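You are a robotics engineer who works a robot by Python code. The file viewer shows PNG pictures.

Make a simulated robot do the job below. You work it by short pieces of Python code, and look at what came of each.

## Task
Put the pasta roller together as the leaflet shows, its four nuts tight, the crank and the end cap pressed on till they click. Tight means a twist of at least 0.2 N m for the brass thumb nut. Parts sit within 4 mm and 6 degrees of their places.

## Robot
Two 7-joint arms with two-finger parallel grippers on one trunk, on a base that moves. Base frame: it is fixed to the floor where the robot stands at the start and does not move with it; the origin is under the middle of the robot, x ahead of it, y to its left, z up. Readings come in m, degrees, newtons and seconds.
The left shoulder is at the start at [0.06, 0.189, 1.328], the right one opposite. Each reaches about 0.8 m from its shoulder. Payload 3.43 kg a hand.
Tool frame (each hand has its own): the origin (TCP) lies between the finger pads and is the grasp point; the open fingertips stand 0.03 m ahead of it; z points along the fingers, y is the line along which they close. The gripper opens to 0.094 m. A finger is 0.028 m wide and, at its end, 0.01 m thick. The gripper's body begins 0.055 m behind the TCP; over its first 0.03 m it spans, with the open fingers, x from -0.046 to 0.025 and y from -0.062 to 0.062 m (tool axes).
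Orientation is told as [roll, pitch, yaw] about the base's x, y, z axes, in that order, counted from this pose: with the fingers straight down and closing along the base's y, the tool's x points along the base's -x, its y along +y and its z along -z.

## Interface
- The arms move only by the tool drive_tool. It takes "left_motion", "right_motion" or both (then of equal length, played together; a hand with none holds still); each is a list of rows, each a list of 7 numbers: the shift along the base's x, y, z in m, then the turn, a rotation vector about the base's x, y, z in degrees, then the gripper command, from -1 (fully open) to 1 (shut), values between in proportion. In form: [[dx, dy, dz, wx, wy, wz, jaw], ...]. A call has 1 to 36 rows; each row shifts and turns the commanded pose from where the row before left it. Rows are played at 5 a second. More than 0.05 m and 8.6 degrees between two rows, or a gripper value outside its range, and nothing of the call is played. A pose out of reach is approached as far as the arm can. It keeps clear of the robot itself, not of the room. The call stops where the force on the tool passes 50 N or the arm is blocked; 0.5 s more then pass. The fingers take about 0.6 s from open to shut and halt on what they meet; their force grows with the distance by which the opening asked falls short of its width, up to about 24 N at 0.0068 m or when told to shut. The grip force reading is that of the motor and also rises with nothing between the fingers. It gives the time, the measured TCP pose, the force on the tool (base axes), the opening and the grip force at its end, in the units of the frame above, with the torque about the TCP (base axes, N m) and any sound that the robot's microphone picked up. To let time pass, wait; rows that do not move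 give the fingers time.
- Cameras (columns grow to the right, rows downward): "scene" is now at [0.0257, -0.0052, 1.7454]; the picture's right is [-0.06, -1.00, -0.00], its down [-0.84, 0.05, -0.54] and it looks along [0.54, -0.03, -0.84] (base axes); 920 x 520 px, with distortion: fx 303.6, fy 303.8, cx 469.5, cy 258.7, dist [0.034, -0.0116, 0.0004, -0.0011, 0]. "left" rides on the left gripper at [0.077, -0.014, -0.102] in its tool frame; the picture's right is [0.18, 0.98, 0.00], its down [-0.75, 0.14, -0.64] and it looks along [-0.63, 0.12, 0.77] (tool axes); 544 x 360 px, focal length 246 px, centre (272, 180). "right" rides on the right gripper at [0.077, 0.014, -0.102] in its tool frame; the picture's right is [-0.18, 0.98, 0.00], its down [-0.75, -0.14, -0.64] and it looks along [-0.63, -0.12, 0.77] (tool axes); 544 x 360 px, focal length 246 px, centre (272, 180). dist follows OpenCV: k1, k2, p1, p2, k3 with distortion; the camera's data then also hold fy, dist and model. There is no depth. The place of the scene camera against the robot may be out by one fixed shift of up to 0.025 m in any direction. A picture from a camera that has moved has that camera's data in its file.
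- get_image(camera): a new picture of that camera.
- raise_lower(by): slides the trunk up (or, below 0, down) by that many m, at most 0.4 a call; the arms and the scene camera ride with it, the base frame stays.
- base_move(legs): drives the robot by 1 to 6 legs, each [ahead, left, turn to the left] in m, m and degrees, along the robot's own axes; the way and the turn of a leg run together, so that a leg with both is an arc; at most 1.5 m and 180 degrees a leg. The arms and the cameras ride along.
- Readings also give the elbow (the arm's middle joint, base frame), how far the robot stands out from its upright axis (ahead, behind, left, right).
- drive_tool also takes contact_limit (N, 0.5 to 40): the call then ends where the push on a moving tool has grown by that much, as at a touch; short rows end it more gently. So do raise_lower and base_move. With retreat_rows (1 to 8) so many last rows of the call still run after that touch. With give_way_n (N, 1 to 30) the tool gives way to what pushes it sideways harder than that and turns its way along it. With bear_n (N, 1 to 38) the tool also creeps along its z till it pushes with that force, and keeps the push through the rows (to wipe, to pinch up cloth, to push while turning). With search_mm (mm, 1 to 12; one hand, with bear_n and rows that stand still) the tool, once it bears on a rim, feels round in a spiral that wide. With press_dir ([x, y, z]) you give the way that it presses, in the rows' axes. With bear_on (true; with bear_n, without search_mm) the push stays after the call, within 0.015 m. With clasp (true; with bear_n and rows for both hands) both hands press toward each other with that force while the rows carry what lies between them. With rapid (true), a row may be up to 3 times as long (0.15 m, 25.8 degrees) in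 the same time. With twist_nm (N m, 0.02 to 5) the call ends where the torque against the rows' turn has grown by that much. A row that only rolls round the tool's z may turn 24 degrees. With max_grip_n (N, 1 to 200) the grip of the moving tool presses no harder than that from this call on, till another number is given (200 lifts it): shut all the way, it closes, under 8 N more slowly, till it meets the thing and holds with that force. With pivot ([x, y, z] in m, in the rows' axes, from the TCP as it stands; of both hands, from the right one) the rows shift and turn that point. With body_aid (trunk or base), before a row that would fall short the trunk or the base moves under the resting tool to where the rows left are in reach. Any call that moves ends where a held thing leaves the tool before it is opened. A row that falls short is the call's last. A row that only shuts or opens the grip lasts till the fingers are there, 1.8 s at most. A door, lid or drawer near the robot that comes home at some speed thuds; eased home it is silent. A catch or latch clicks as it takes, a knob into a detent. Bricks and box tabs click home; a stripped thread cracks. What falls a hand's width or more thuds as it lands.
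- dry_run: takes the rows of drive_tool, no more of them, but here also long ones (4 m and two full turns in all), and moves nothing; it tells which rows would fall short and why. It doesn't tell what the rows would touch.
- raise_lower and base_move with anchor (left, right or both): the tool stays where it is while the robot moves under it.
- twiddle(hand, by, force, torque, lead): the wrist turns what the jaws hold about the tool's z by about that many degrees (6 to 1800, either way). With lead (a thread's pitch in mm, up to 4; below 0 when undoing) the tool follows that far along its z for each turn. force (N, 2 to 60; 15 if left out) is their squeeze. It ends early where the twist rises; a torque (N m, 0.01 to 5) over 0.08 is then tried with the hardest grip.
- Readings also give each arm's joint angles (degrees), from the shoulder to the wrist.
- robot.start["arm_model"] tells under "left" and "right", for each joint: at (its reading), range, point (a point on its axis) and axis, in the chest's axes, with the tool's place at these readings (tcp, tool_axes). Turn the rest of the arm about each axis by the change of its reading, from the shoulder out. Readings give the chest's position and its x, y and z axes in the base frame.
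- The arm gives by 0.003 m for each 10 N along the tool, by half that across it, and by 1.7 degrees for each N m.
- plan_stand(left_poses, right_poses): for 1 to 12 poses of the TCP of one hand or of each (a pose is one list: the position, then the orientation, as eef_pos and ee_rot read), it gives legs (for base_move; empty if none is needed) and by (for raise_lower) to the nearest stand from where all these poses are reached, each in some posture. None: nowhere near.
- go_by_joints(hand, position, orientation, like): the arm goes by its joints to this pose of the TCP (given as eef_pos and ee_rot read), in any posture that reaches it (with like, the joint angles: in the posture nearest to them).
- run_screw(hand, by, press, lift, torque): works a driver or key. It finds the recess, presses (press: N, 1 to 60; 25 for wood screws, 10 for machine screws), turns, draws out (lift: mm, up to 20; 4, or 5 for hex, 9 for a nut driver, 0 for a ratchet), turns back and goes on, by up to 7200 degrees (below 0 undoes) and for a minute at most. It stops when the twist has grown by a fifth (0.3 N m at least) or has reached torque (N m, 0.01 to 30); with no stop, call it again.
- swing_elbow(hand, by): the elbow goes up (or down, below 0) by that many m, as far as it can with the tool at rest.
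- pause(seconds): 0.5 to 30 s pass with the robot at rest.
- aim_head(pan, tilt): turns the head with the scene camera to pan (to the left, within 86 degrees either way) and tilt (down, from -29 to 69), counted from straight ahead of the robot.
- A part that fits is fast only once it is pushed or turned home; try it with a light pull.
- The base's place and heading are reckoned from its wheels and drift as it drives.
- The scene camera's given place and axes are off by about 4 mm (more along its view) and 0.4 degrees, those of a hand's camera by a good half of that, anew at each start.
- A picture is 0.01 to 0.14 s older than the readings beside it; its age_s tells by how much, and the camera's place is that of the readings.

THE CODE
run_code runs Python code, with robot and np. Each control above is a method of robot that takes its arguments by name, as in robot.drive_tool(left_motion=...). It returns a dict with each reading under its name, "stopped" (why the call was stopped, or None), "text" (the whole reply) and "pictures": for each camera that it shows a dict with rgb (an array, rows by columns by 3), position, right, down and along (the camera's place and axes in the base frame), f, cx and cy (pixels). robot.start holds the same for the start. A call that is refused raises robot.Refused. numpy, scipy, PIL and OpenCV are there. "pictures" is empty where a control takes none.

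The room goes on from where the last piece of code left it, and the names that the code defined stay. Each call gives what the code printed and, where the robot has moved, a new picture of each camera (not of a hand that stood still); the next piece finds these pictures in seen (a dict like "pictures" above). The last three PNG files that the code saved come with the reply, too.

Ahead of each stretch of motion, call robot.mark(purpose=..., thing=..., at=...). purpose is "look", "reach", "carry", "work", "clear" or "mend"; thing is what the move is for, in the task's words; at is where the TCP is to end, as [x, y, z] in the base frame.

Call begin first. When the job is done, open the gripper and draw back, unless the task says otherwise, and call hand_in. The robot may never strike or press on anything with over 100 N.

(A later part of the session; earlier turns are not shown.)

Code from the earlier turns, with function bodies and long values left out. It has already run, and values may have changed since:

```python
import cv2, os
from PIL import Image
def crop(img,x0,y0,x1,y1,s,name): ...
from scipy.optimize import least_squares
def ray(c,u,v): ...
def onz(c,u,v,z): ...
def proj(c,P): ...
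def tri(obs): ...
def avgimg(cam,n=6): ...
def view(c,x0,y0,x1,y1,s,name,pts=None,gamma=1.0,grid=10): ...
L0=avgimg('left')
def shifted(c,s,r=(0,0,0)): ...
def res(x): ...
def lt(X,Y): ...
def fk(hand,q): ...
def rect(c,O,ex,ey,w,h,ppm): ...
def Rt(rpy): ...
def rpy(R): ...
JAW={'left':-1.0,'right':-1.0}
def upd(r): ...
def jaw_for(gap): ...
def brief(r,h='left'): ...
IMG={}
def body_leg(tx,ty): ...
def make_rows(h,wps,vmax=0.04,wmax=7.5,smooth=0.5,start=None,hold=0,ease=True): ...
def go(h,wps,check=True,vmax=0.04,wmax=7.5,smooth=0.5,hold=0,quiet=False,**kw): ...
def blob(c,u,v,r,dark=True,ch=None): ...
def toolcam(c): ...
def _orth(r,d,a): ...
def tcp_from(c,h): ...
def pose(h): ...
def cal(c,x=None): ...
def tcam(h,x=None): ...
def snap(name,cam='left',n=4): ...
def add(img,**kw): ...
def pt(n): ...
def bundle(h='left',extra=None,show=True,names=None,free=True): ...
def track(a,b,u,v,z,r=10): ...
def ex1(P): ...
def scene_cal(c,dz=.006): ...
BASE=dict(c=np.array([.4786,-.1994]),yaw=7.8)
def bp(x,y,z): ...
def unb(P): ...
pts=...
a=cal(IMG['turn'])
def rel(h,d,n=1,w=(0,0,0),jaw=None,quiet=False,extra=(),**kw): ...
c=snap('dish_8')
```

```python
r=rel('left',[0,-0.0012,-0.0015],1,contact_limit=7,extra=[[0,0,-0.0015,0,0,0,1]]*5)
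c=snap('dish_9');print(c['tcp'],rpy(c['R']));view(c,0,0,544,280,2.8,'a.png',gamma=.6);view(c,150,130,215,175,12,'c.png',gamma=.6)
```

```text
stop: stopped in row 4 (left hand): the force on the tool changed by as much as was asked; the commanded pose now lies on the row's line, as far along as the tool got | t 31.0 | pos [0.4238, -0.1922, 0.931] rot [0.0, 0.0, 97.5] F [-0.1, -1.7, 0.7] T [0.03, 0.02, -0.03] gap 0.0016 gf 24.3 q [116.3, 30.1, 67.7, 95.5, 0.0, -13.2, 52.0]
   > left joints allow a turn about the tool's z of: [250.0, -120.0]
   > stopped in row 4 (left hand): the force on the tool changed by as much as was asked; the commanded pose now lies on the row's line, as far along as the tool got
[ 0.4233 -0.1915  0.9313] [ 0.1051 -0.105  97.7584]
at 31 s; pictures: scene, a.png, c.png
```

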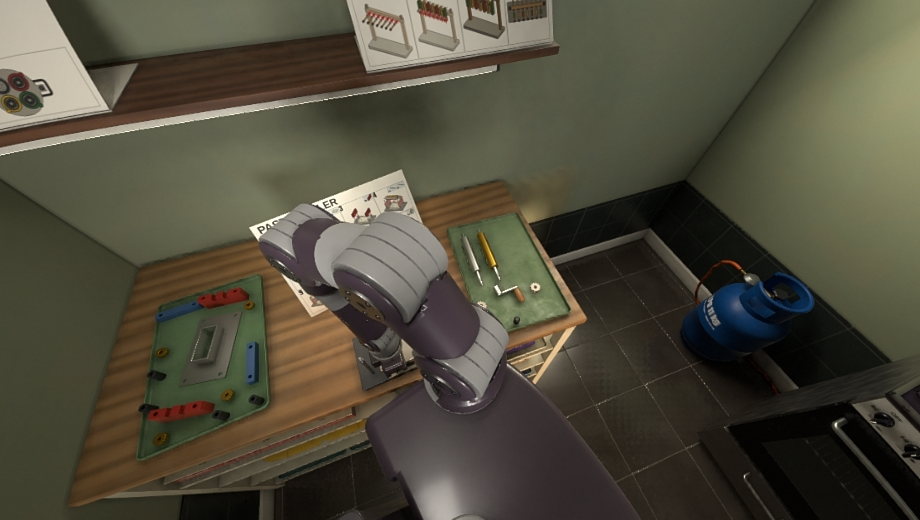

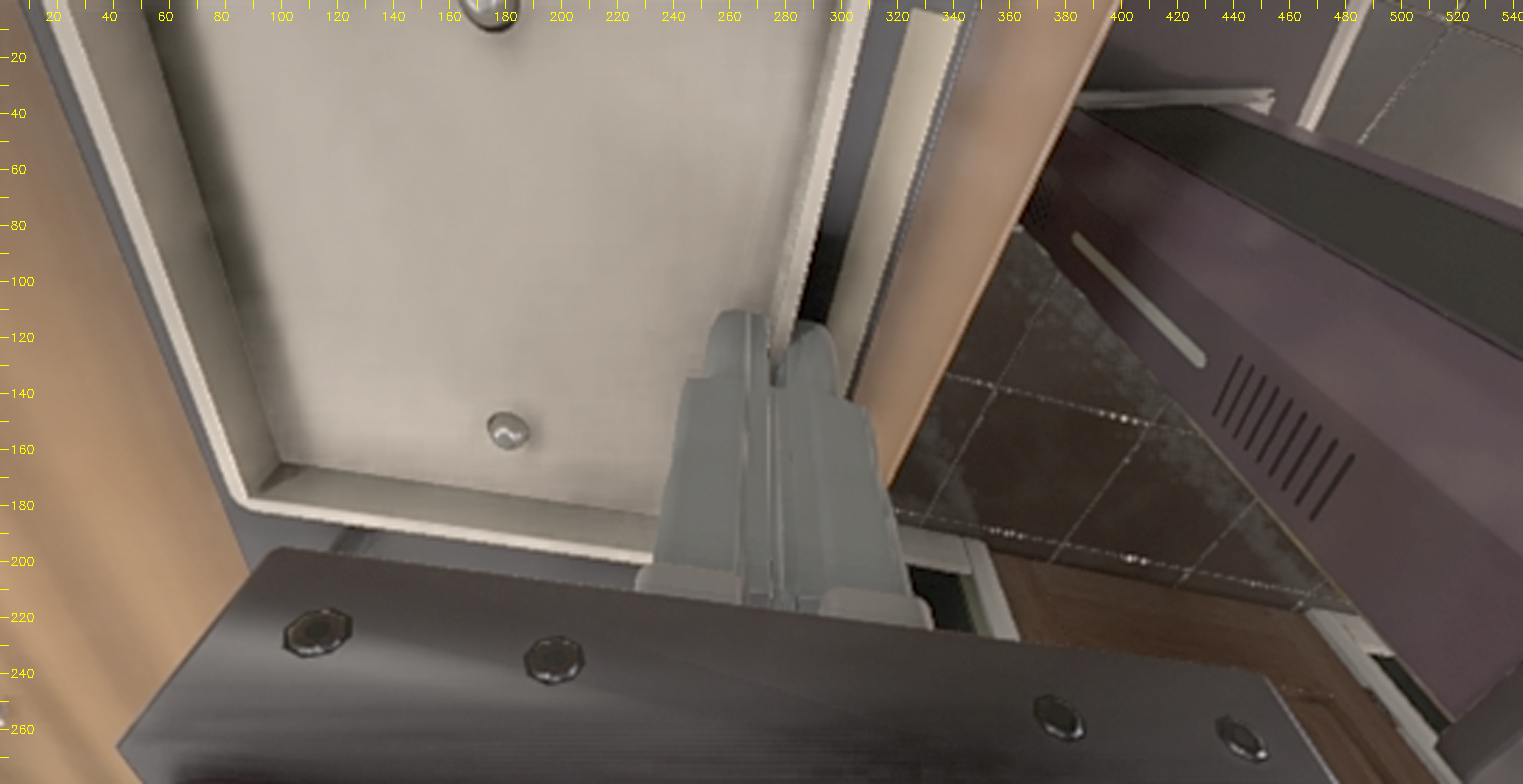

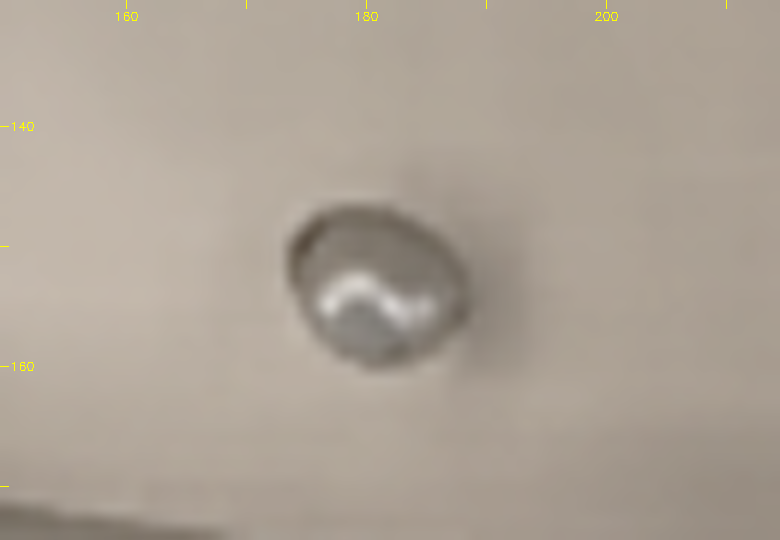

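```python
p,R=pose('left')
robot.mark(purpose='clear',thing='dish (catch tray)',at=[0.423,-0.19,1.075])
rows=[[0,0,0.0005,0,0,0,jaw_for(.02)]];JAW['left']=jaw_for(.02)
rows+=make_rows('left',[([0.423,-0.1915,1.0],None,None),([0.425,-0.185,1.075],None,jaw_for(.035))],vmax=.035,start=(p,R))
r=upd(robot.drive_tool(left_motion=rows));JAW['left']=rows[-1][6];brief(r)
c=snap('base_1');print(c['tcp'],rpy(c['R']));view(c,100,0,400,220,5,'a.png',gamma=.7)
```

```text
stop: None | t 33.3 | pos [0.4269, -0.1876, 1.0743] rot [-0.3, 0.0, 97.8] F [-0.1, 0.5, 0.1] T [0.04, 0.04, 0.0] gap 0.0347 gf 0.0 q [117.3, 11.5, 41.8, 127.8, -13.9, -1.2, 65.1]
   > left joints allow a turn about the tool's z of: [360.0, -280.0]
[ 0.4272 -0.1834  1.0758] [-0.3144  0.0001 97.8224]
at 33 s; pictures: scene, left, a.png
```

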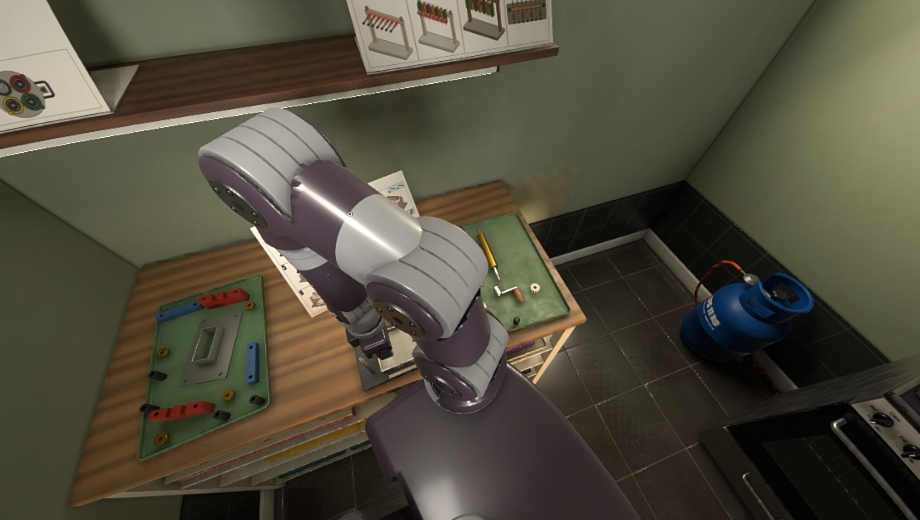

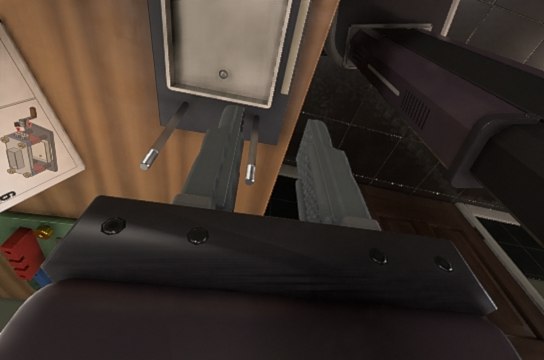

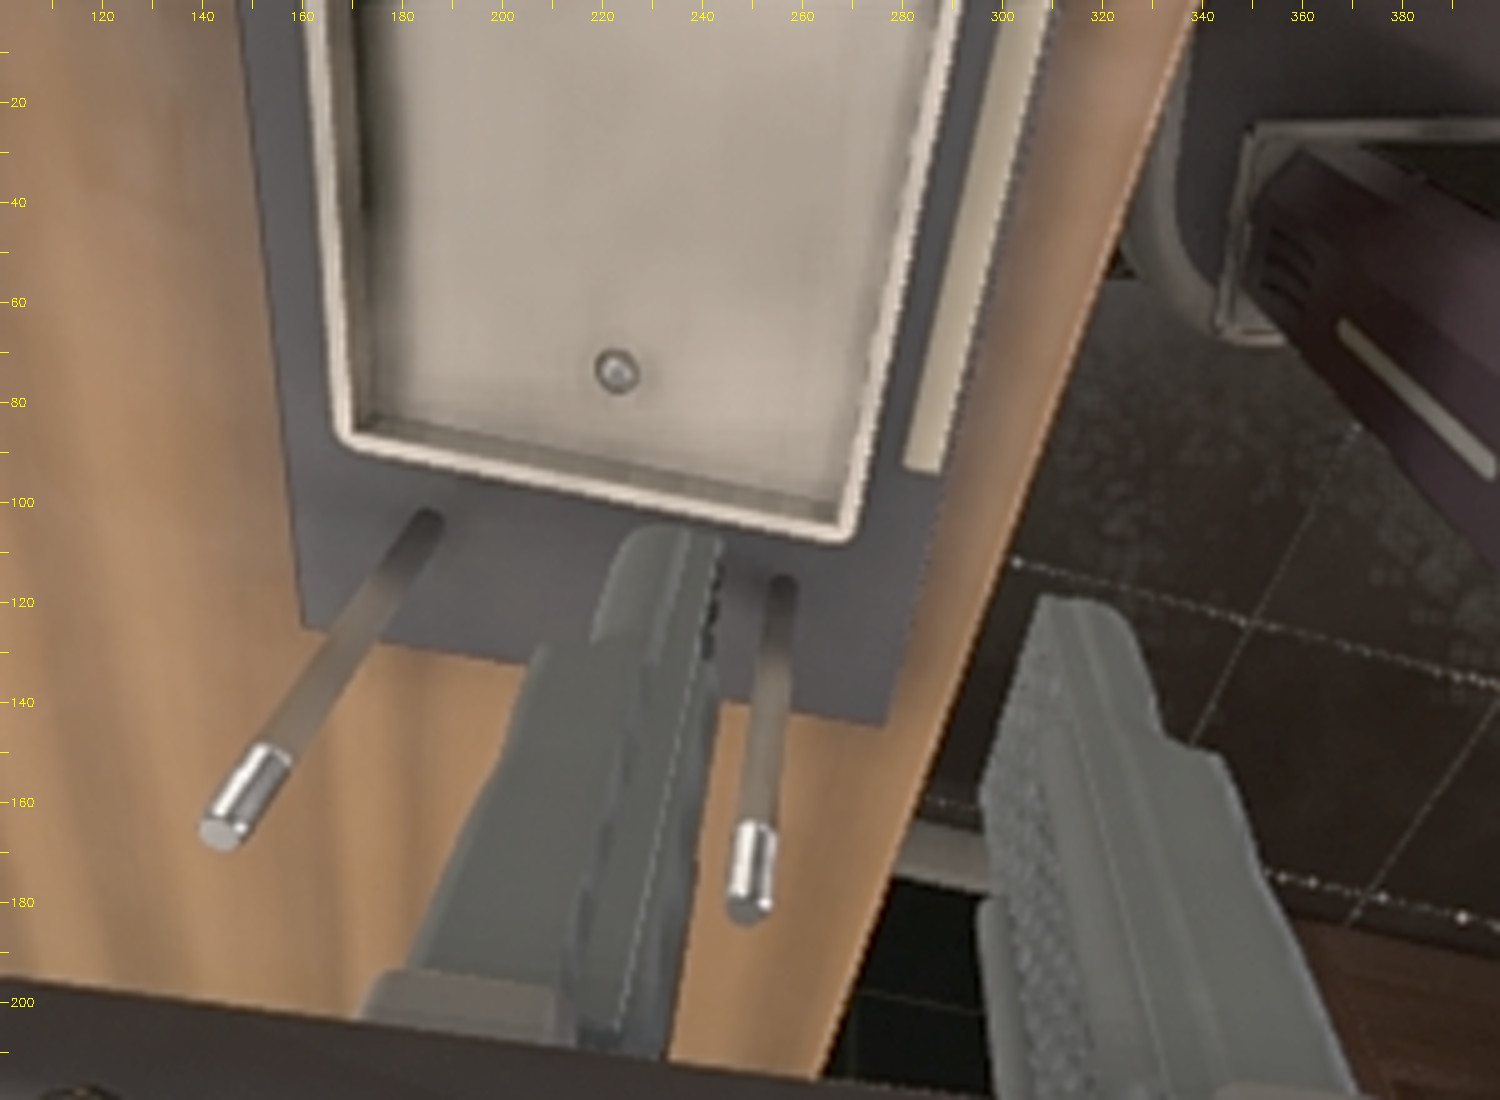

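```python
c=cal(IMG['base_1'])
for n,b,t in[('BL',(185.3,104.3),(143.7,166.2)),('FL',(256,117.3),(249.2,181.3))]:
    B=onz(c,*b,.898);zs=np.arange(.98,1.05,.0005);e=[np.linalg.norm(onz(c,*t,z)[:2]-B[:2]) for z in zs];print(n,B,unb(B),zs[np.argmin(e)],min(e))
print(unb(onz(c,223,73.7,.901)),unb(onz(c,160.3,124.7,.898)),unb(onz(c,276.7,144.6,.898)))
a=cal(IMG['turn'])
for n,b,t in[('FR',(221.9,77.7),(204.5,113.5)),('BR',(274.1,98.5),(275,139.2))]:
    B=onz(a,*b,.898);zs=np.arange(.98,1.05,.0005);e=[np.linalg.norm(onz(a,*t,z)[:2]-B[:2]) for z in zs];print(n,B,zs[np.argmin(e)],min(e))
# chassis corner seen from above
for z in(.1,.2,.3): print(z,onz(c,325,35,z),onz(c,333,55,z),onz(c,345,67,z))
robot.mark(purpose='reach',thing='spacer 1',at=[0.413,0.282,1.075])
leg=body_leg(0.068,0.117);print(leg)
r=upd(robot.base_move(legs=[leg]));brief(r);print(r['robot x, y, heading'],r['stands out'])
c=snap('L1');print(c['tcp'],rpy(c['R']));view(c,0,0,544,280,2.8,'a.png',gamma=.7)
sc=snap('sc_L1','scene',6)
```

```text
BL [ 0.5105 -0.1104  0.898 ] [0.0436 0.0839] 1.0189999999999957 8.045192160031557e-05
FL [ 0.4272 -0.1209  0.898 ] [-0.0403  0.0847] 1.0179999999999958 0.0007195685858273859
[0.0017 0.0401] [0.0753 0.1166] [-0.0726  0.118 ]
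FR [ 0.4434 -0.2799  0.898 ] 1.0184999999999957 0.0003741915281145801
BR [ 0.5255 -0.2694  0.898 ] 1.0194999999999956 0.00012797745431738404
0.1 [ 0.2049 -0.1465  0.1   ] [ 0.1432 -0.0933  0.1   ] [ 0.0752 -0.0682  0.1   ]
0.2 [ 0.2277 -0.1566  0.2   ] [ 0.1717 -0.1083  0.2   ] [ 0.11   -0.0855  0.2   ]
0.3 [ 0.2505 -0.1666  0.3   ] [ 0.2003 -0.1232  0.3   ] [ 0.1449 -0.1028  0.3   ]
[-0.44286740287666804, 0.1380312771413602, 0.0]
stop: None | t 36.2 | pos [0.4091, 0.2845, 1.0737] rot [-0.3, 0.1, 97.5] F [-0.4, 0.3, 0.1] T [-0.02, -0.01, -0.01] gap 0.0347 gf 0.0 q [117.5, 11.7, 41.6, 127.9, -14.1, -1.4, 65.0]
[0.0669, 0.1297, -71.0] [0.34, 0.263, 0.439, 0.53]
[0.4095 0.2865 1.0754] [-0.3861  0.0603 97.5167]
at 36 s; pictures: scene, right, left, a.png
```

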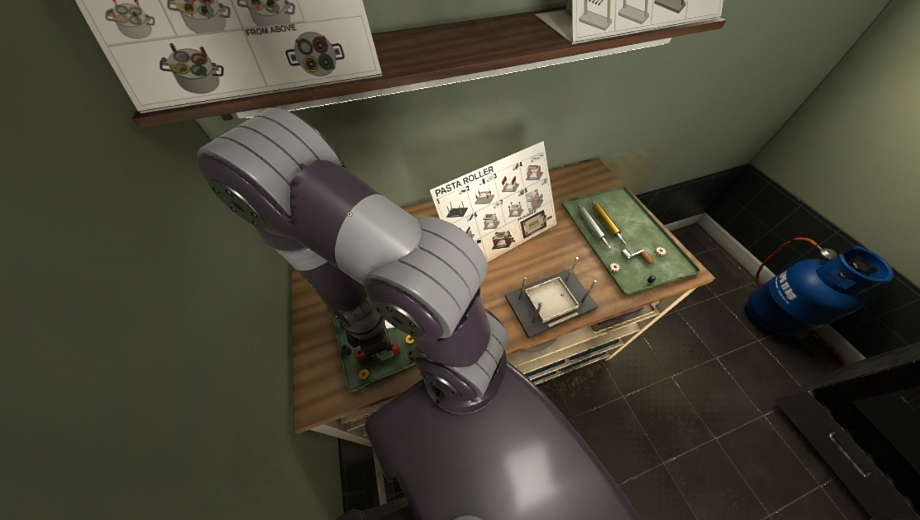

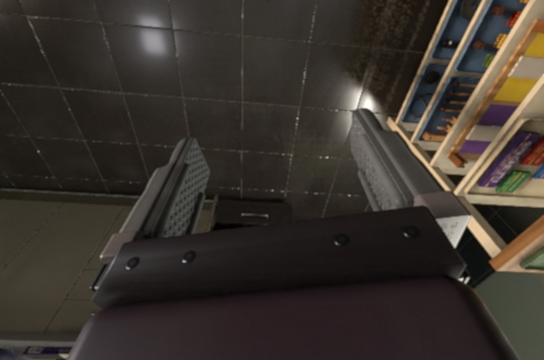

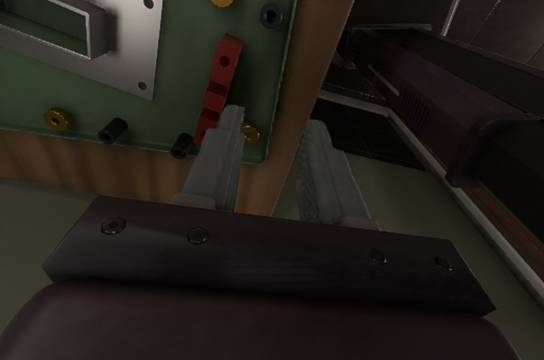

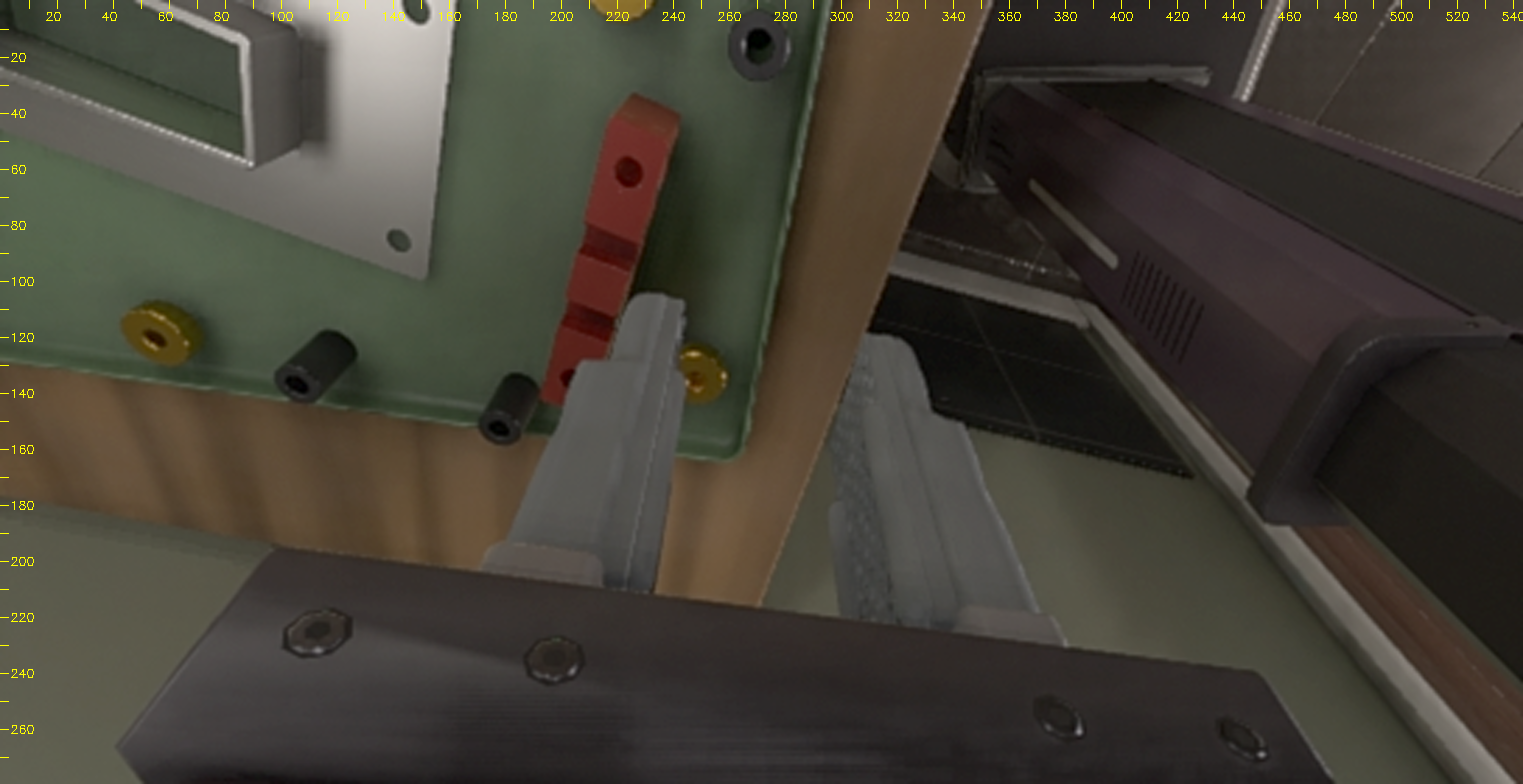

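```python
c=cal(IMG['L1'])
def height(c,b,t,z0):
    B=onz(c,*b,z0);zs=np.arange(z0,z0+.15,.0002);e=[np.linalg.norm(onz(c,*t,z)[:2]-B[:2]) for z in zs];return B,zs[np.argmin(e)],min(e)
print(height(c,(184,139.5),(178.3,152),.8855),height(c,(118,125),(105.5,136.5),.8855))
view(c,90,105,210,170,10,'a.png',gamma=.55);view(c,200,0,300,80,10,'b.png',gamma=.55)
l0=cal(L0)
for z in(.922,.926,.93):
    print(z,[onz(c,*u,z) for u in[(270.5,15.8),(178.3,152),(105.5,136.5),(224,60.5)]])
    print('   L0',[onz(l0,*u,z) for u in[(157.3,78.7),(270,138.7),(264.3,177.3),(190,108.5),(100,77)]])
view(sc,495,245,605,345,10,'c.png',gamma=.7)
```

```text
(array([0.493 , 0.4163, 0.8855]), np.float64(0.9150999999999967), np.float64(0.0011126088252951872)) (array([0.5767, 0.4211, 0.8855]), np.float64(0.9156999999999966), np.float64(0.00045729027302927866))
0.922 [array([0.4256, 0.2426, 0.922 ]), array([0.4903, 0.4112, 0.922 ]), array([0.5735, 0.4159, 0.922 ]), array([0.4568, 0.2904, 0.922 ])]
   L0 [array([0.419 , 0.2448, 0.922 ]), array([0.4839, 0.4147, 0.922 ]), array([0.566, 0.419, 0.922]), array([0.4549, 0.288 , 0.922 ]), array([0.431 , 0.1676, 0.922 ])]
0.926 [array([0.4257, 0.2422, 0.926 ]), array([0.4894, 0.4082, 0.926 ]), array([0.5713, 0.4127, 0.926 ]), array([0.4564, 0.2892, 0.926 ])]
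   L0 [array([0.4174, 0.2463, 0.926 ]), array([0.4816, 0.4143, 0.926 ]), array([0.5628, 0.4185, 0.926 ]), array([0.4529, 0.289 , 0.926 ]), array([0.4293, 0.17  , 0.926 ])]
0.93 [array([0.4258, 0.2417, 0.93  ]), array([0.4885, 0.4051, 0.93  ]), array([0.569 , 0.4095, 0.93  ]), array([0.456 , 0.2881, 0.93  ])]
   L0 [array([0.4158, 0.2478, 0.93  ]), array([0.4793, 0.4139, 0.93  ]), array([0.5595, 0.4181, 0.93  ]), array([0.4509, 0.2901, 0.93  ]), array([0.4275, 0.1724, 0.93  ])]
at 36 s; pictures: a.png, b.png, c.png
```

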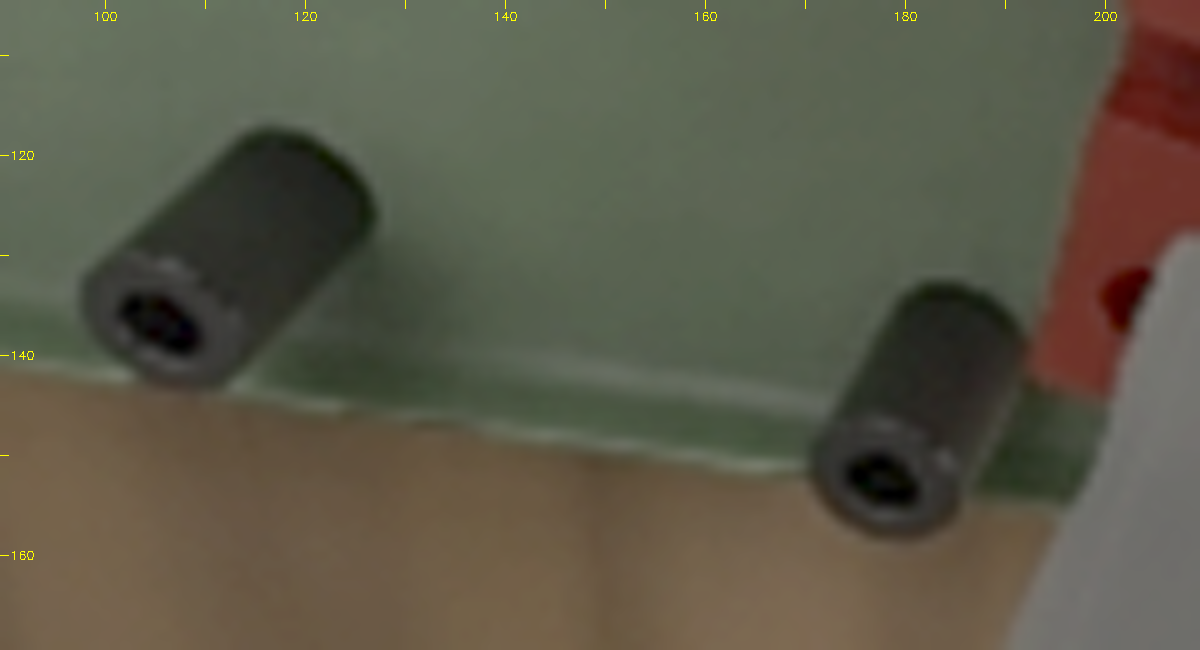

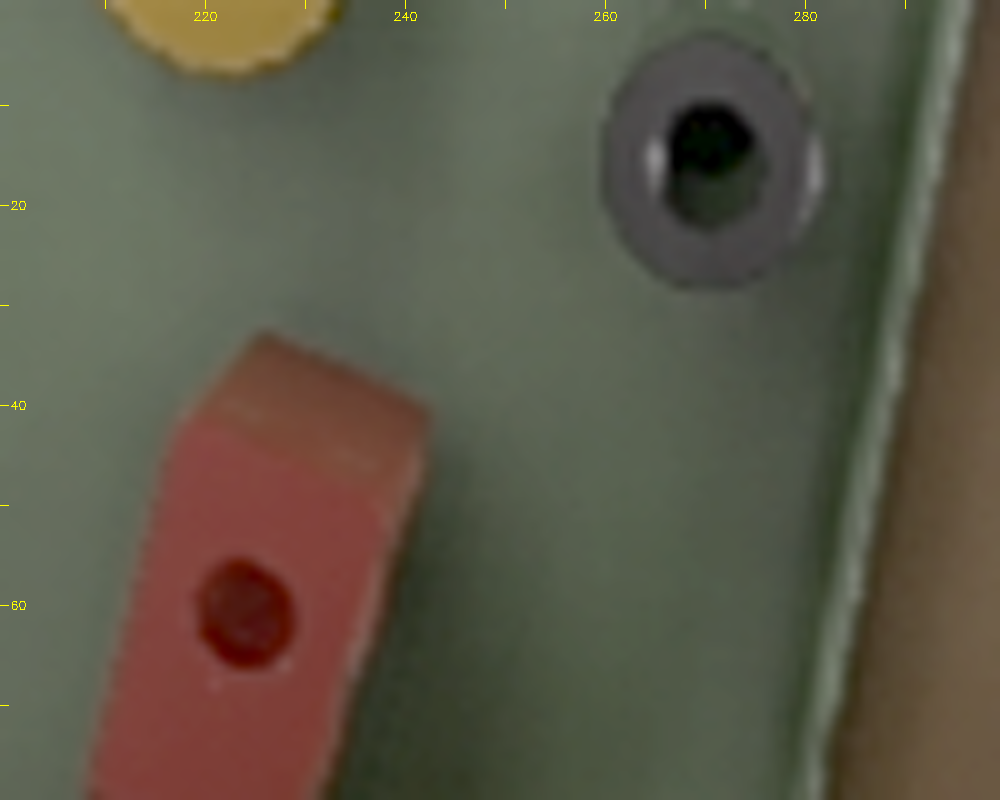

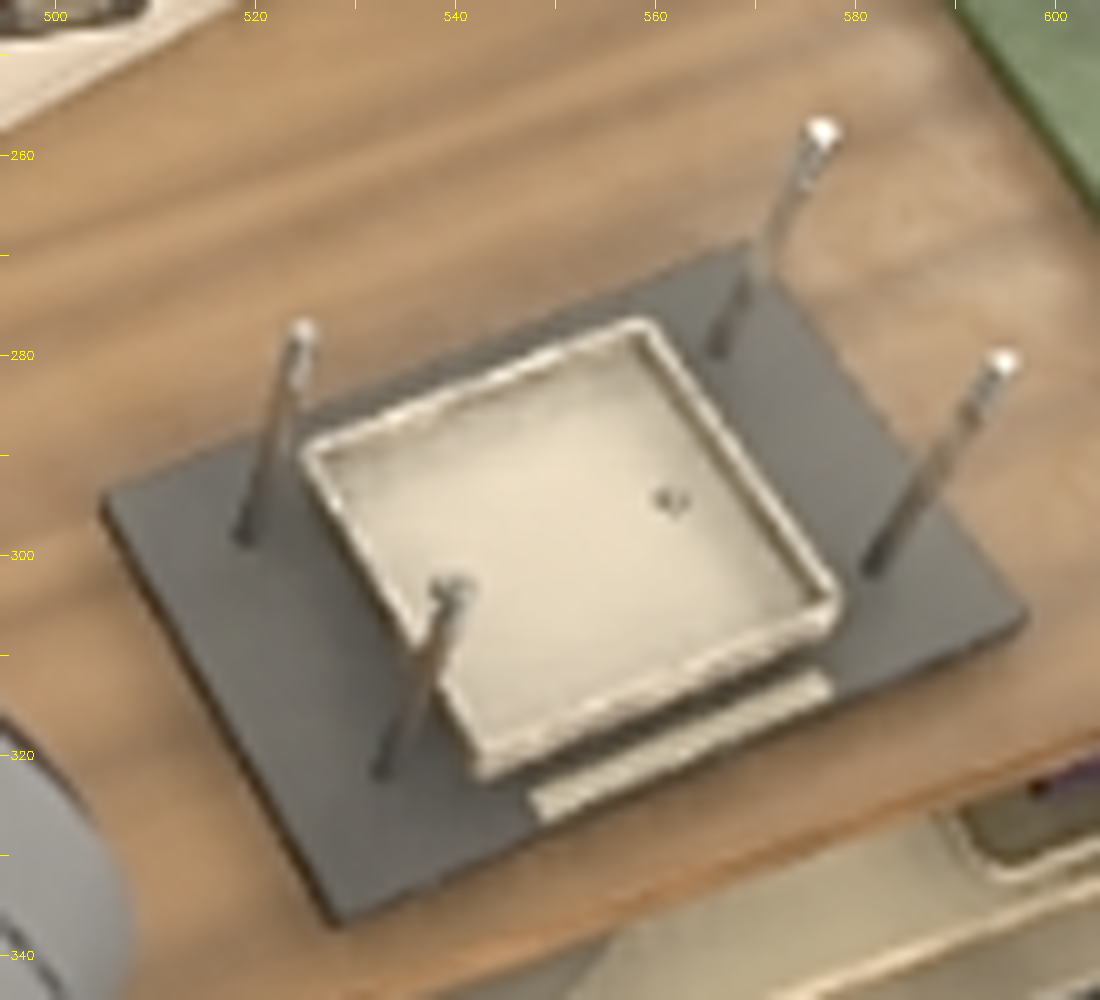

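```python
print(onz(c,142,85.3,.8885),onz(c,148.7,3,.8885),np.linalg.norm(onz(c,142,85.3,.8885)-onz(c,148.7,3,.8885)))
s1=scene_cal(sc)
E=np.array([onz(s1,*u,.898) for u in[(532.5,321.5),(518.8,298.3),(581.6,301.7),(566.1,279.7)]]);print(E,E.mean(0))
BASE['c']=E.mean(0)[:2]-[.004,.004];BASE['yaw']=7.6
SP=[onz(c,*u,.9155) for u in[(270.4,15.8),(178.0,152.2),(105.5,136.7)]];print(SP)
RODS=dict(BR=(.042,-.085),FR=(-.042,-.085),BL=(.042,.085),FL=(-.042,.085))
def grip(h,**kw):
    r=upd(robot.drive_tool(**{h+'_motion':[[0,0,0,0,0,0,1]]},**kw));JAW[h]=1;brief(r,h);return r
P=SP[0]
robot.mark(purpose='reach',thing='spacer 1',at=[float(P[0]),float(P[1]),0.93])
r=go('left',[([P[0],P[1],.985],[0,0,45],jaw_for(.04)),([P[0],P[1],.955],None,None,.02)])
c=snap('sp1_a');print(c['tcp'],rpy(c['R']));view(c,200,60,350,200,7,'a.png',gamma=.55,pts=proj(c,[P,P-[0,0,.03]]))
```

```text
[0.5451 0.3561 0.8885] [0.5381 0.2724 0.8885] 0.08395837496562261
[[ 0.4325 -0.1099  0.898 ]
 [ 0.5151 -0.0984  0.898 ]
 [ 0.4527 -0.2799  0.898 ]
 [ 0.5373 -0.2694  0.898 ]] [ 0.4844 -0.1894  0.898 ]
[array([0.4255, 0.2433, 0.9155]), array([0.4922, 0.4167, 0.9155]), array([0.5772, 0.4213, 0.9155])]
stop: None | t 38.7 | pos [0.4246, 0.2447, 0.9525] rot [0.3, 0.3, 45.1] F [0.5, -0.6, -0.2] T [-0.01, 0.01, -0.02] gap 0.0395 gf 0.1 q [104.7, 3.5, 95.1, 81.4, -27.6, 0.4, 38.9]
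   > left joints allow a turn about the tool's z of: [340.0, -320.0]
[0.4253 0.2451 0.9525] [ 0.2532  0.2846 45.158 ]
at 39 s; pictures: scene, left, a.png
```

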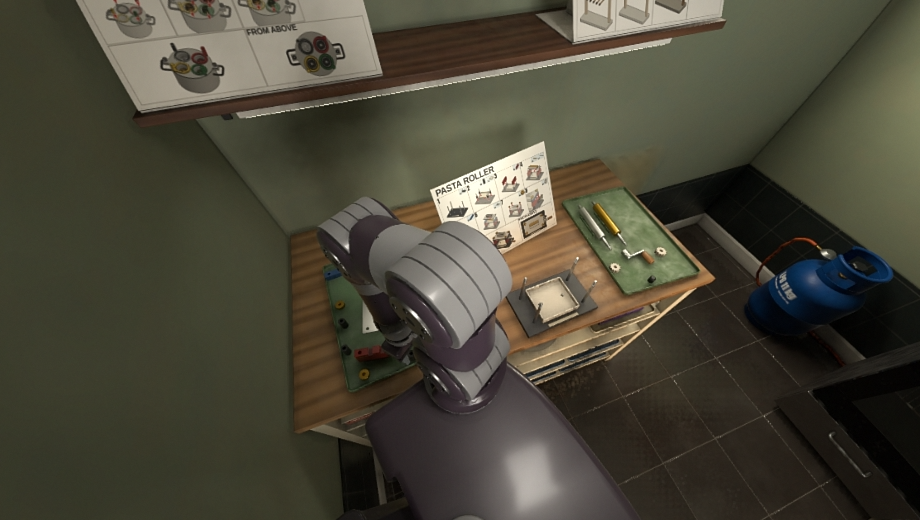

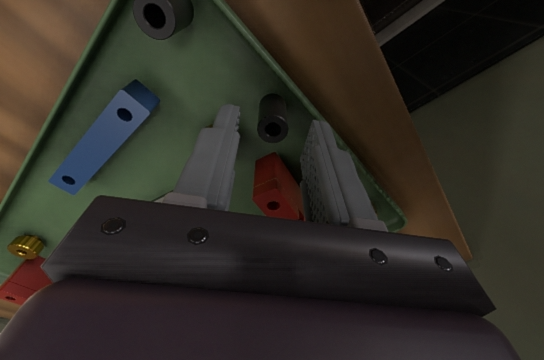

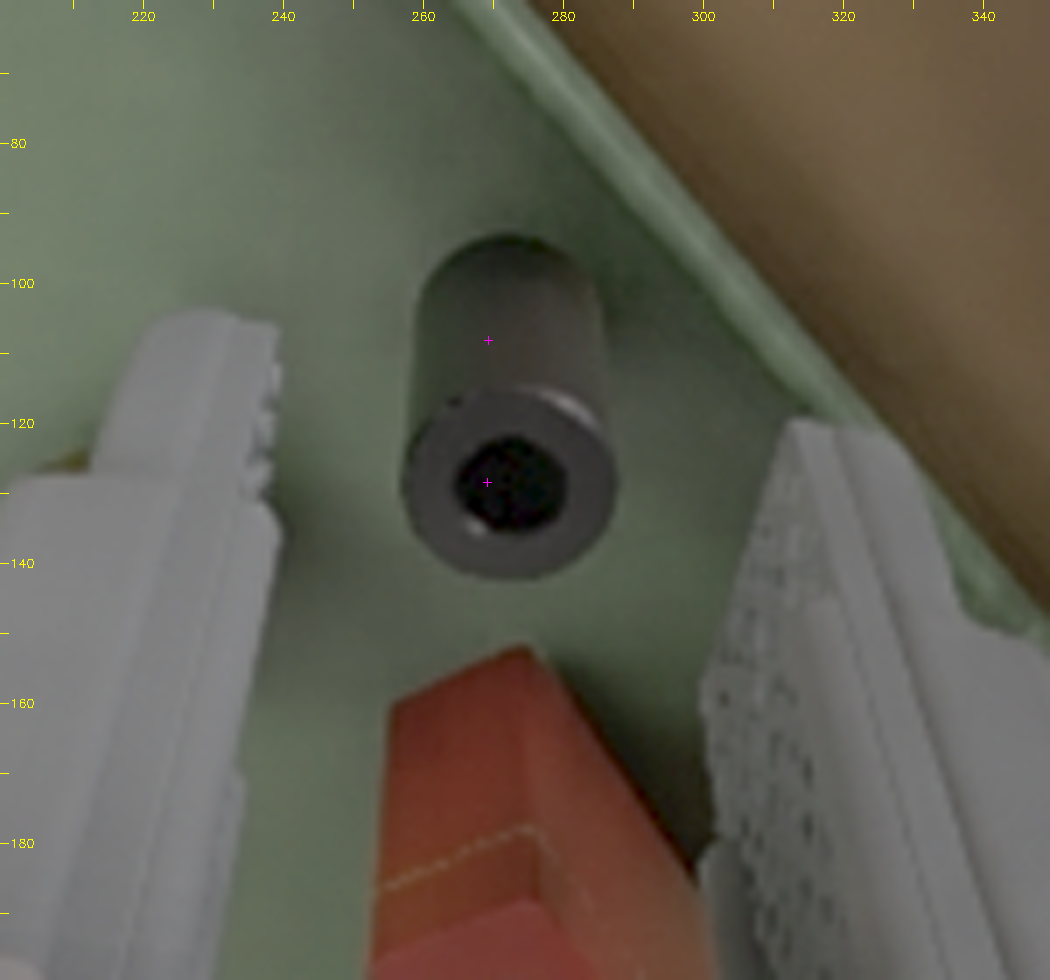

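```python
P=onz(c,272.4,128.7,.9155);print(P,P-c['tcp']);SP1=onz(c,*blob(IMG['sp1_a'],154,15,9)[:2],.9155);print('sp next',SP1)
d=np.r_[P[:2]-c['tcp'][:2],.930-c['tcp'][2]]
rows=[[d[0],d[1],d[2]*.3,0,0,0,JAW['left']],[0,0,d[2]*.45,0,0,0,JAW['left']],[0,0,d[2]*.25,0,0,0,jaw_for(.034)]]
print(robot.dry_run(left_motion=rows)['text'])
r=upd(robot.drive_tool(left_motion=rows+[[0,0,0,0,0,0,jaw_for(.026)],[0,0,0,0,0,0,1]]));JAW['left']=1;brief(r)
c=snap('sp1_b');print(c['tcp'],rpy(c['R']));view(c,200,60,350,200,7,'a.png',gamma=.55)
```

```text
[0.424  0.2447 0.9155] [-0.0014 -0.0004 -0.037 ]
sp next [0.4364 0.1653 0.9155]
every row is in reach
stop: None | t 40.5 | pos [0.4225, 0.2441, 0.9322] rot [0.1, 0.3, 45.3] F [-0.2, -0.2, 0.7] T [0.0, 0.03, -0.01] gap 0.0169 gf 24.2 q [105.1, 11.9, 93.7, 77.9, 1.4, -3.2, 9.5]
   > left joints allow a turn about the tool's z of: [190.0, -180.0]
[0.4223 0.2442 0.9314] [ 0.1255  0.1892 45.2113]
at 41 s; pictures: scene, left, a.png
```

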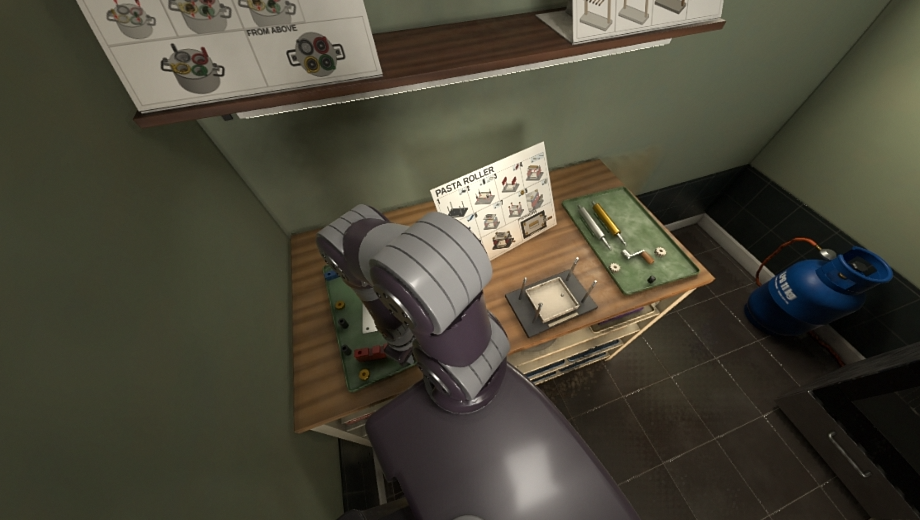

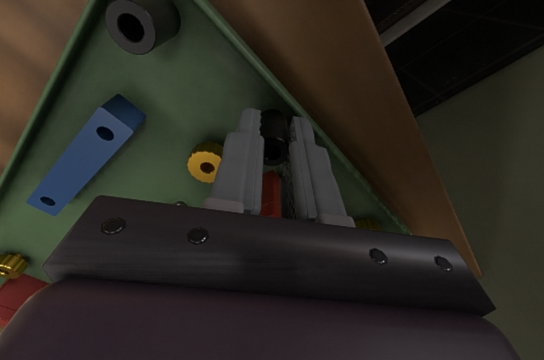

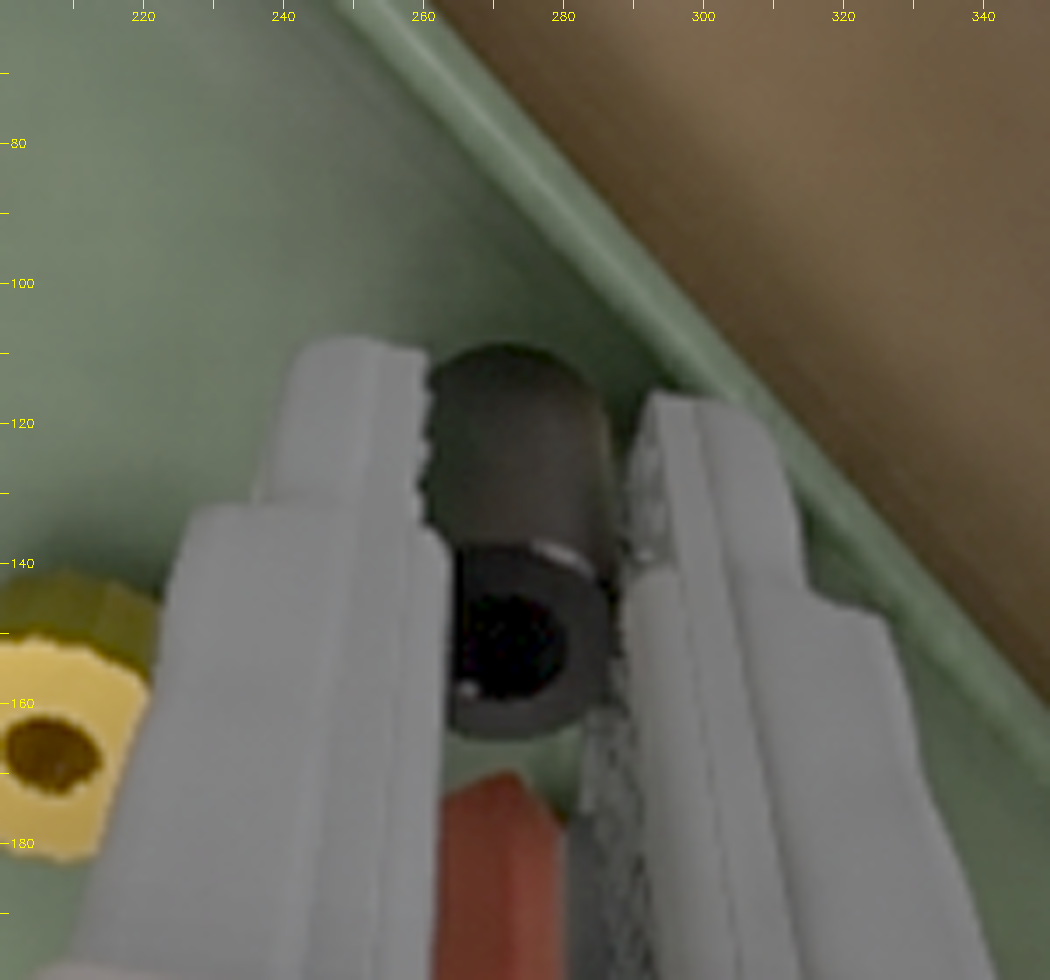

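```python
from scipy.ndimage import map_coordinates, gaussian_filter
def circ(C,r,a0=0,a1=360,n=None,ax=None):
    n=n or max(5,int(abs(a1-a0)/12));t=np.radians(np.linspace(a0,a1,n))
    e1,e2=(np.array([1.,0,0]),np.array([0,1.,0])) if ax is None else ax
    return np.array(C)+r*(np.cos(t)[:,None]*e1+np.sin(t)[:,None]*e2)
def seg(A,B,n=10): return np.linspace(np.array(A,float),np.array(B,float),n)
def silh(cam,A,B,r,side,n=8):
    A=np.array(A,float);B=np.array(B,float);u=(B-A)/np.linalg.norm(B-A);v=np.array(cam['position'])-A;v-=u*(v@u);d=np.linalg.norm(v);v/=d;w=np.cross(u,v)
    k=r/d;return seg(A,B,n)+r*(k*v+side*np.sqrt(1-k*k)*w)
def fit_edges(cam,img,fn,x0,sig,rng=(3,2,1.2),gamma=.6,thr=1.5):
    I=gaussian_filter((img.astype(float)/255)**gamma*255,(.5,.5,0));x=np.array(x0,float);sig=np.array(sig,float)
    for R_ in rng:
        Q=[];N=[];W=[]
        for cv in fn(x):
            uv=np.atleast_2d(proj(cam,cv));t=np.gradient(uv,axis=0);t/=np.linalg.norm(t,axis=1)[:,None]+1e-12;nn=np.stack([-t[:,1],t[:,0]],1)
            s=np.arange(-R_-.5,R_+.51,.1);G=uv[:,None]+s[None,:,None]*nn[:,None]
            pr=sum(np.stack([map_coordinates(I[...,k],[G[...,1]+o*t[:,None,1],G[...,0]+o*t[:,None,0]],order=3,mode='nearest') for k in range(3)],-1) for o in(-.7,0,.7))/3
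            g=np.linalg.norm(pr[:,10:]-pr[:,:-10],axis=2);ss=s[5:-5];k=(g*np.exp(-.5*(ss/(R_*1.3))**2)).argmax(1)
            ok=(k>0)&(k<len(ss)-1)&(g[np.arange(len(k)),k]>thr)&(uv[:,0]>1)&(uv[:,1]>1)&(uv[:,0]<img.shape[1]-2)&(uv[:,1]<img.shape[0]-2)
            Q.append(uv+ss[k][:,None]*nn);N.append(nn);W.append(ok*1.)
        Q=np.vstack(Q);N=np.vstack(N);W=np.concatenate(W)
        def f(z):
            uv=np.vstack([np.atleast_2d(proj(cam,cv)) for cv in fn(z)]);return np.r_[((uv-Q)*N).sum(1)*W/.4,(z-x0)/sig]
        s_=least_squares(f,x,x_scale=sig,loss='soft_l1');x=s_.x
    res=s_.fun[:len(W)][W>0]*.4
    return x,float(np.sqrt(np.mean(res**2))),int(W.sum()),len(W)
def show(cam,img,curves,box,s,name,gamma=.55):
    x0,y0,x1,y1=[int(b) for b in box];x0=max(x0,0);y0=max(y0,0)
    view(img,x0,y0,x1,y1,s,name,gamma=gamma);a=np.array(Image.open(name))
    for cv in curves:
        for q in np.atleast_2d(proj(cam,cv)): cv2.circle(a,(int(round((q[0]-x0+.5)*s)),int(round((q[1]-y0+.5)*s))),1,(255,0,255),-1)
    Image.fromarray(a).save(name)
ZSP=c['tcp'][2]-.9155
B=bp(*RODS['BR'],1.0185)
robot.mark(purpose='carry',thing='spacer 1',at=[float(B[0]),float(B[1]),0.969])
r=go('left',[([0.424,0.243,.99],None),([0.46,0.10,1.07],[0,0,30]),([0.49,-0.05,1.095],[0,0,20]),([B[0],B[1],1.09],[0,0,7.6])])
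c=snap('sp1_c');print(c['tcp'],rpy(c['R']));view(c,200,0,350,200,6,'a.png',gamma=.55,pts=proj(c,[bp(*RODS[k],z) for k in('BR','FR') for z in(.898,1.0185)]))
```

```text
stop: None | t 45.1 | pos [0.5323, -0.2735, 1.0913] rot [0.1, -0.3, 7.5] F [-0.1, -0.2, -0.2] T [-0.02, 0.02, -0.03] gap 0.0169 gf 23.8 q [14.2, 50.4, 12.4, 74.5, -0.3, 42.4, 64.4]
   > left joints allow a turn about the tool's z of: [230.0, -100.0]
[ 0.5337 -0.2737  1.0917] [-0.0138 -0.427   7.428 ]
at 45 s; pictures: scene, left, a.png
```

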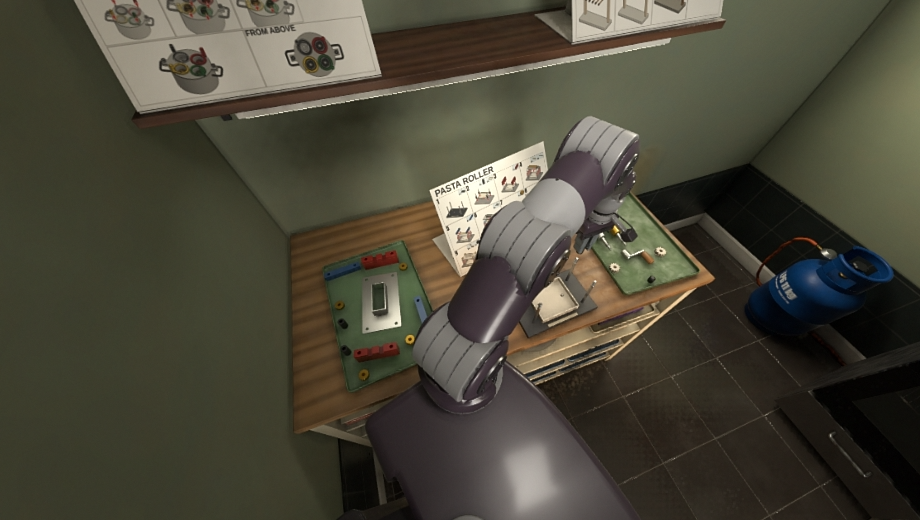

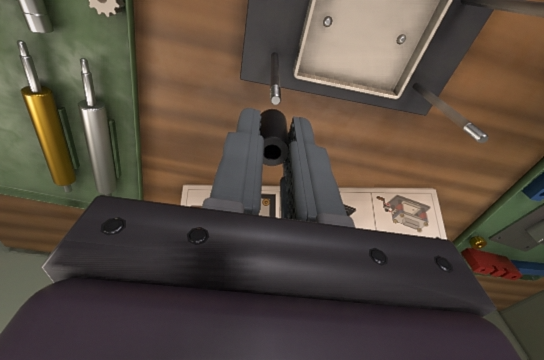

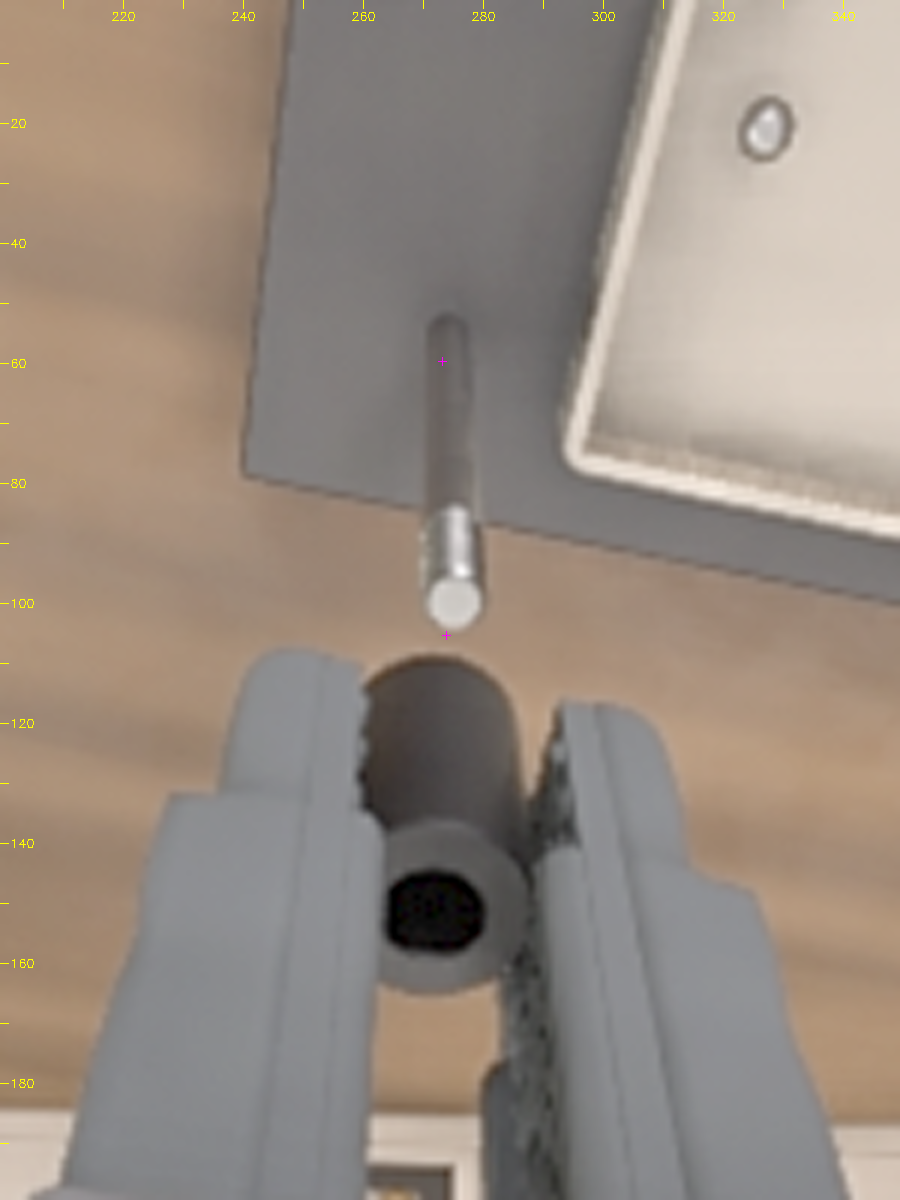

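```python
tc=tcam('left')
def sp_curves(x):
    X,Y,Z,ro,rh=x[:5];dx,dy=x[5:7]
    T=[X,Y,Z];Bm=[X+dx,Y+dy,Z+.03]
    return [circ(T,rh,-60,240),circ(T,ro,-30,45),circ(T,ro,135,210),circ(Bm,ro,-45,60)]
def fit_spacer(c,z,name='a.png'):
    tc=tcam('left');u,v,_=blob(c,271.5,151.5+(.016-z)*1000,7.5);P=onz(tc,u,v,z)
    x,rms,n,N=fit_edges(tc,c['rgb'],sp_curves,[P[0],P[1],z,.01,.0048,0,0],[.002,.002,.0005,.0003,.0003,.0004,.0004])
    print('spacer',x*1000,rms,n,N);return x
xs=fit_spacer(c,ZSP)
ZB=.898;HR=.1205
def base_curves(cam,x,rods=('BR','BL'),extra=True):
    a=np.radians(x[2]);Rz=np.array([[np.cos(a),-np.sin(a),0],[np.sin(a),np.cos(a),0],[0,0,1]]);O=np.array([x[0],x[1],x[3]])
    W=lambda p:O+np.array(p)@Rz.T
    cv=[]
    for k in rods:
        b=W([*RODS[k],0]);t=W([*RODS[k],x[4]]);v=np.array(cam['position'])-b;az=np.degrees(np.arctan2(v[1],v[0]))
        cv+=[circ(t,.0038,az+100,az+260,9),circ(b,.0038,az-60,az+60,5)]+[silh(cam,b+[0,0,.01],t-[0,0,.002],.0038,s,10) for s in(1,-1)]
    if extra:
        cv+=[circ(W([0,s*.04,.003]),.0048,0,330,12) for s in(1,-1)]
    return cv
def rod_top(c,k):
    u,v=proj(c,bp(*RODS[k],ZB+HR));return u,v
for k,uv in dict(BR=(275,99.8),BL=(482,138)).items(): print(k,onz(c,*uv,ZB+HR))
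print(height(c,(274.1,55),(275,99.8),ZB))
for uv in[(327.3,21),(401,39)]: print(onz(c,*uv,ZB+.003))
view(c,390,20,510,160,8,'b.png',gamma=.7)
show(tc,c['rgb'],sp_curves(xs),(245,85,305,175),12,'a.png')
```

```text
spacer [-1.9105  0.5401 15.8244  9.6535  4.8147  2.1658 -0.4986] 0.2343004755089091 44 45
BR [ 0.529  -0.2726  1.0185]
BL [ 0.5076 -0.1046  1.0185]
(array([ 0.5284, -0.2726,  0.898 ]), np.float64(1.0197999999999867), np.float64(0.00016868523959610732))
[ 0.4818 -0.2321  0.901 ]
[ 0.4725 -0.1521  0.901 ]
at 45 s; pictures: b.png, a.png
```

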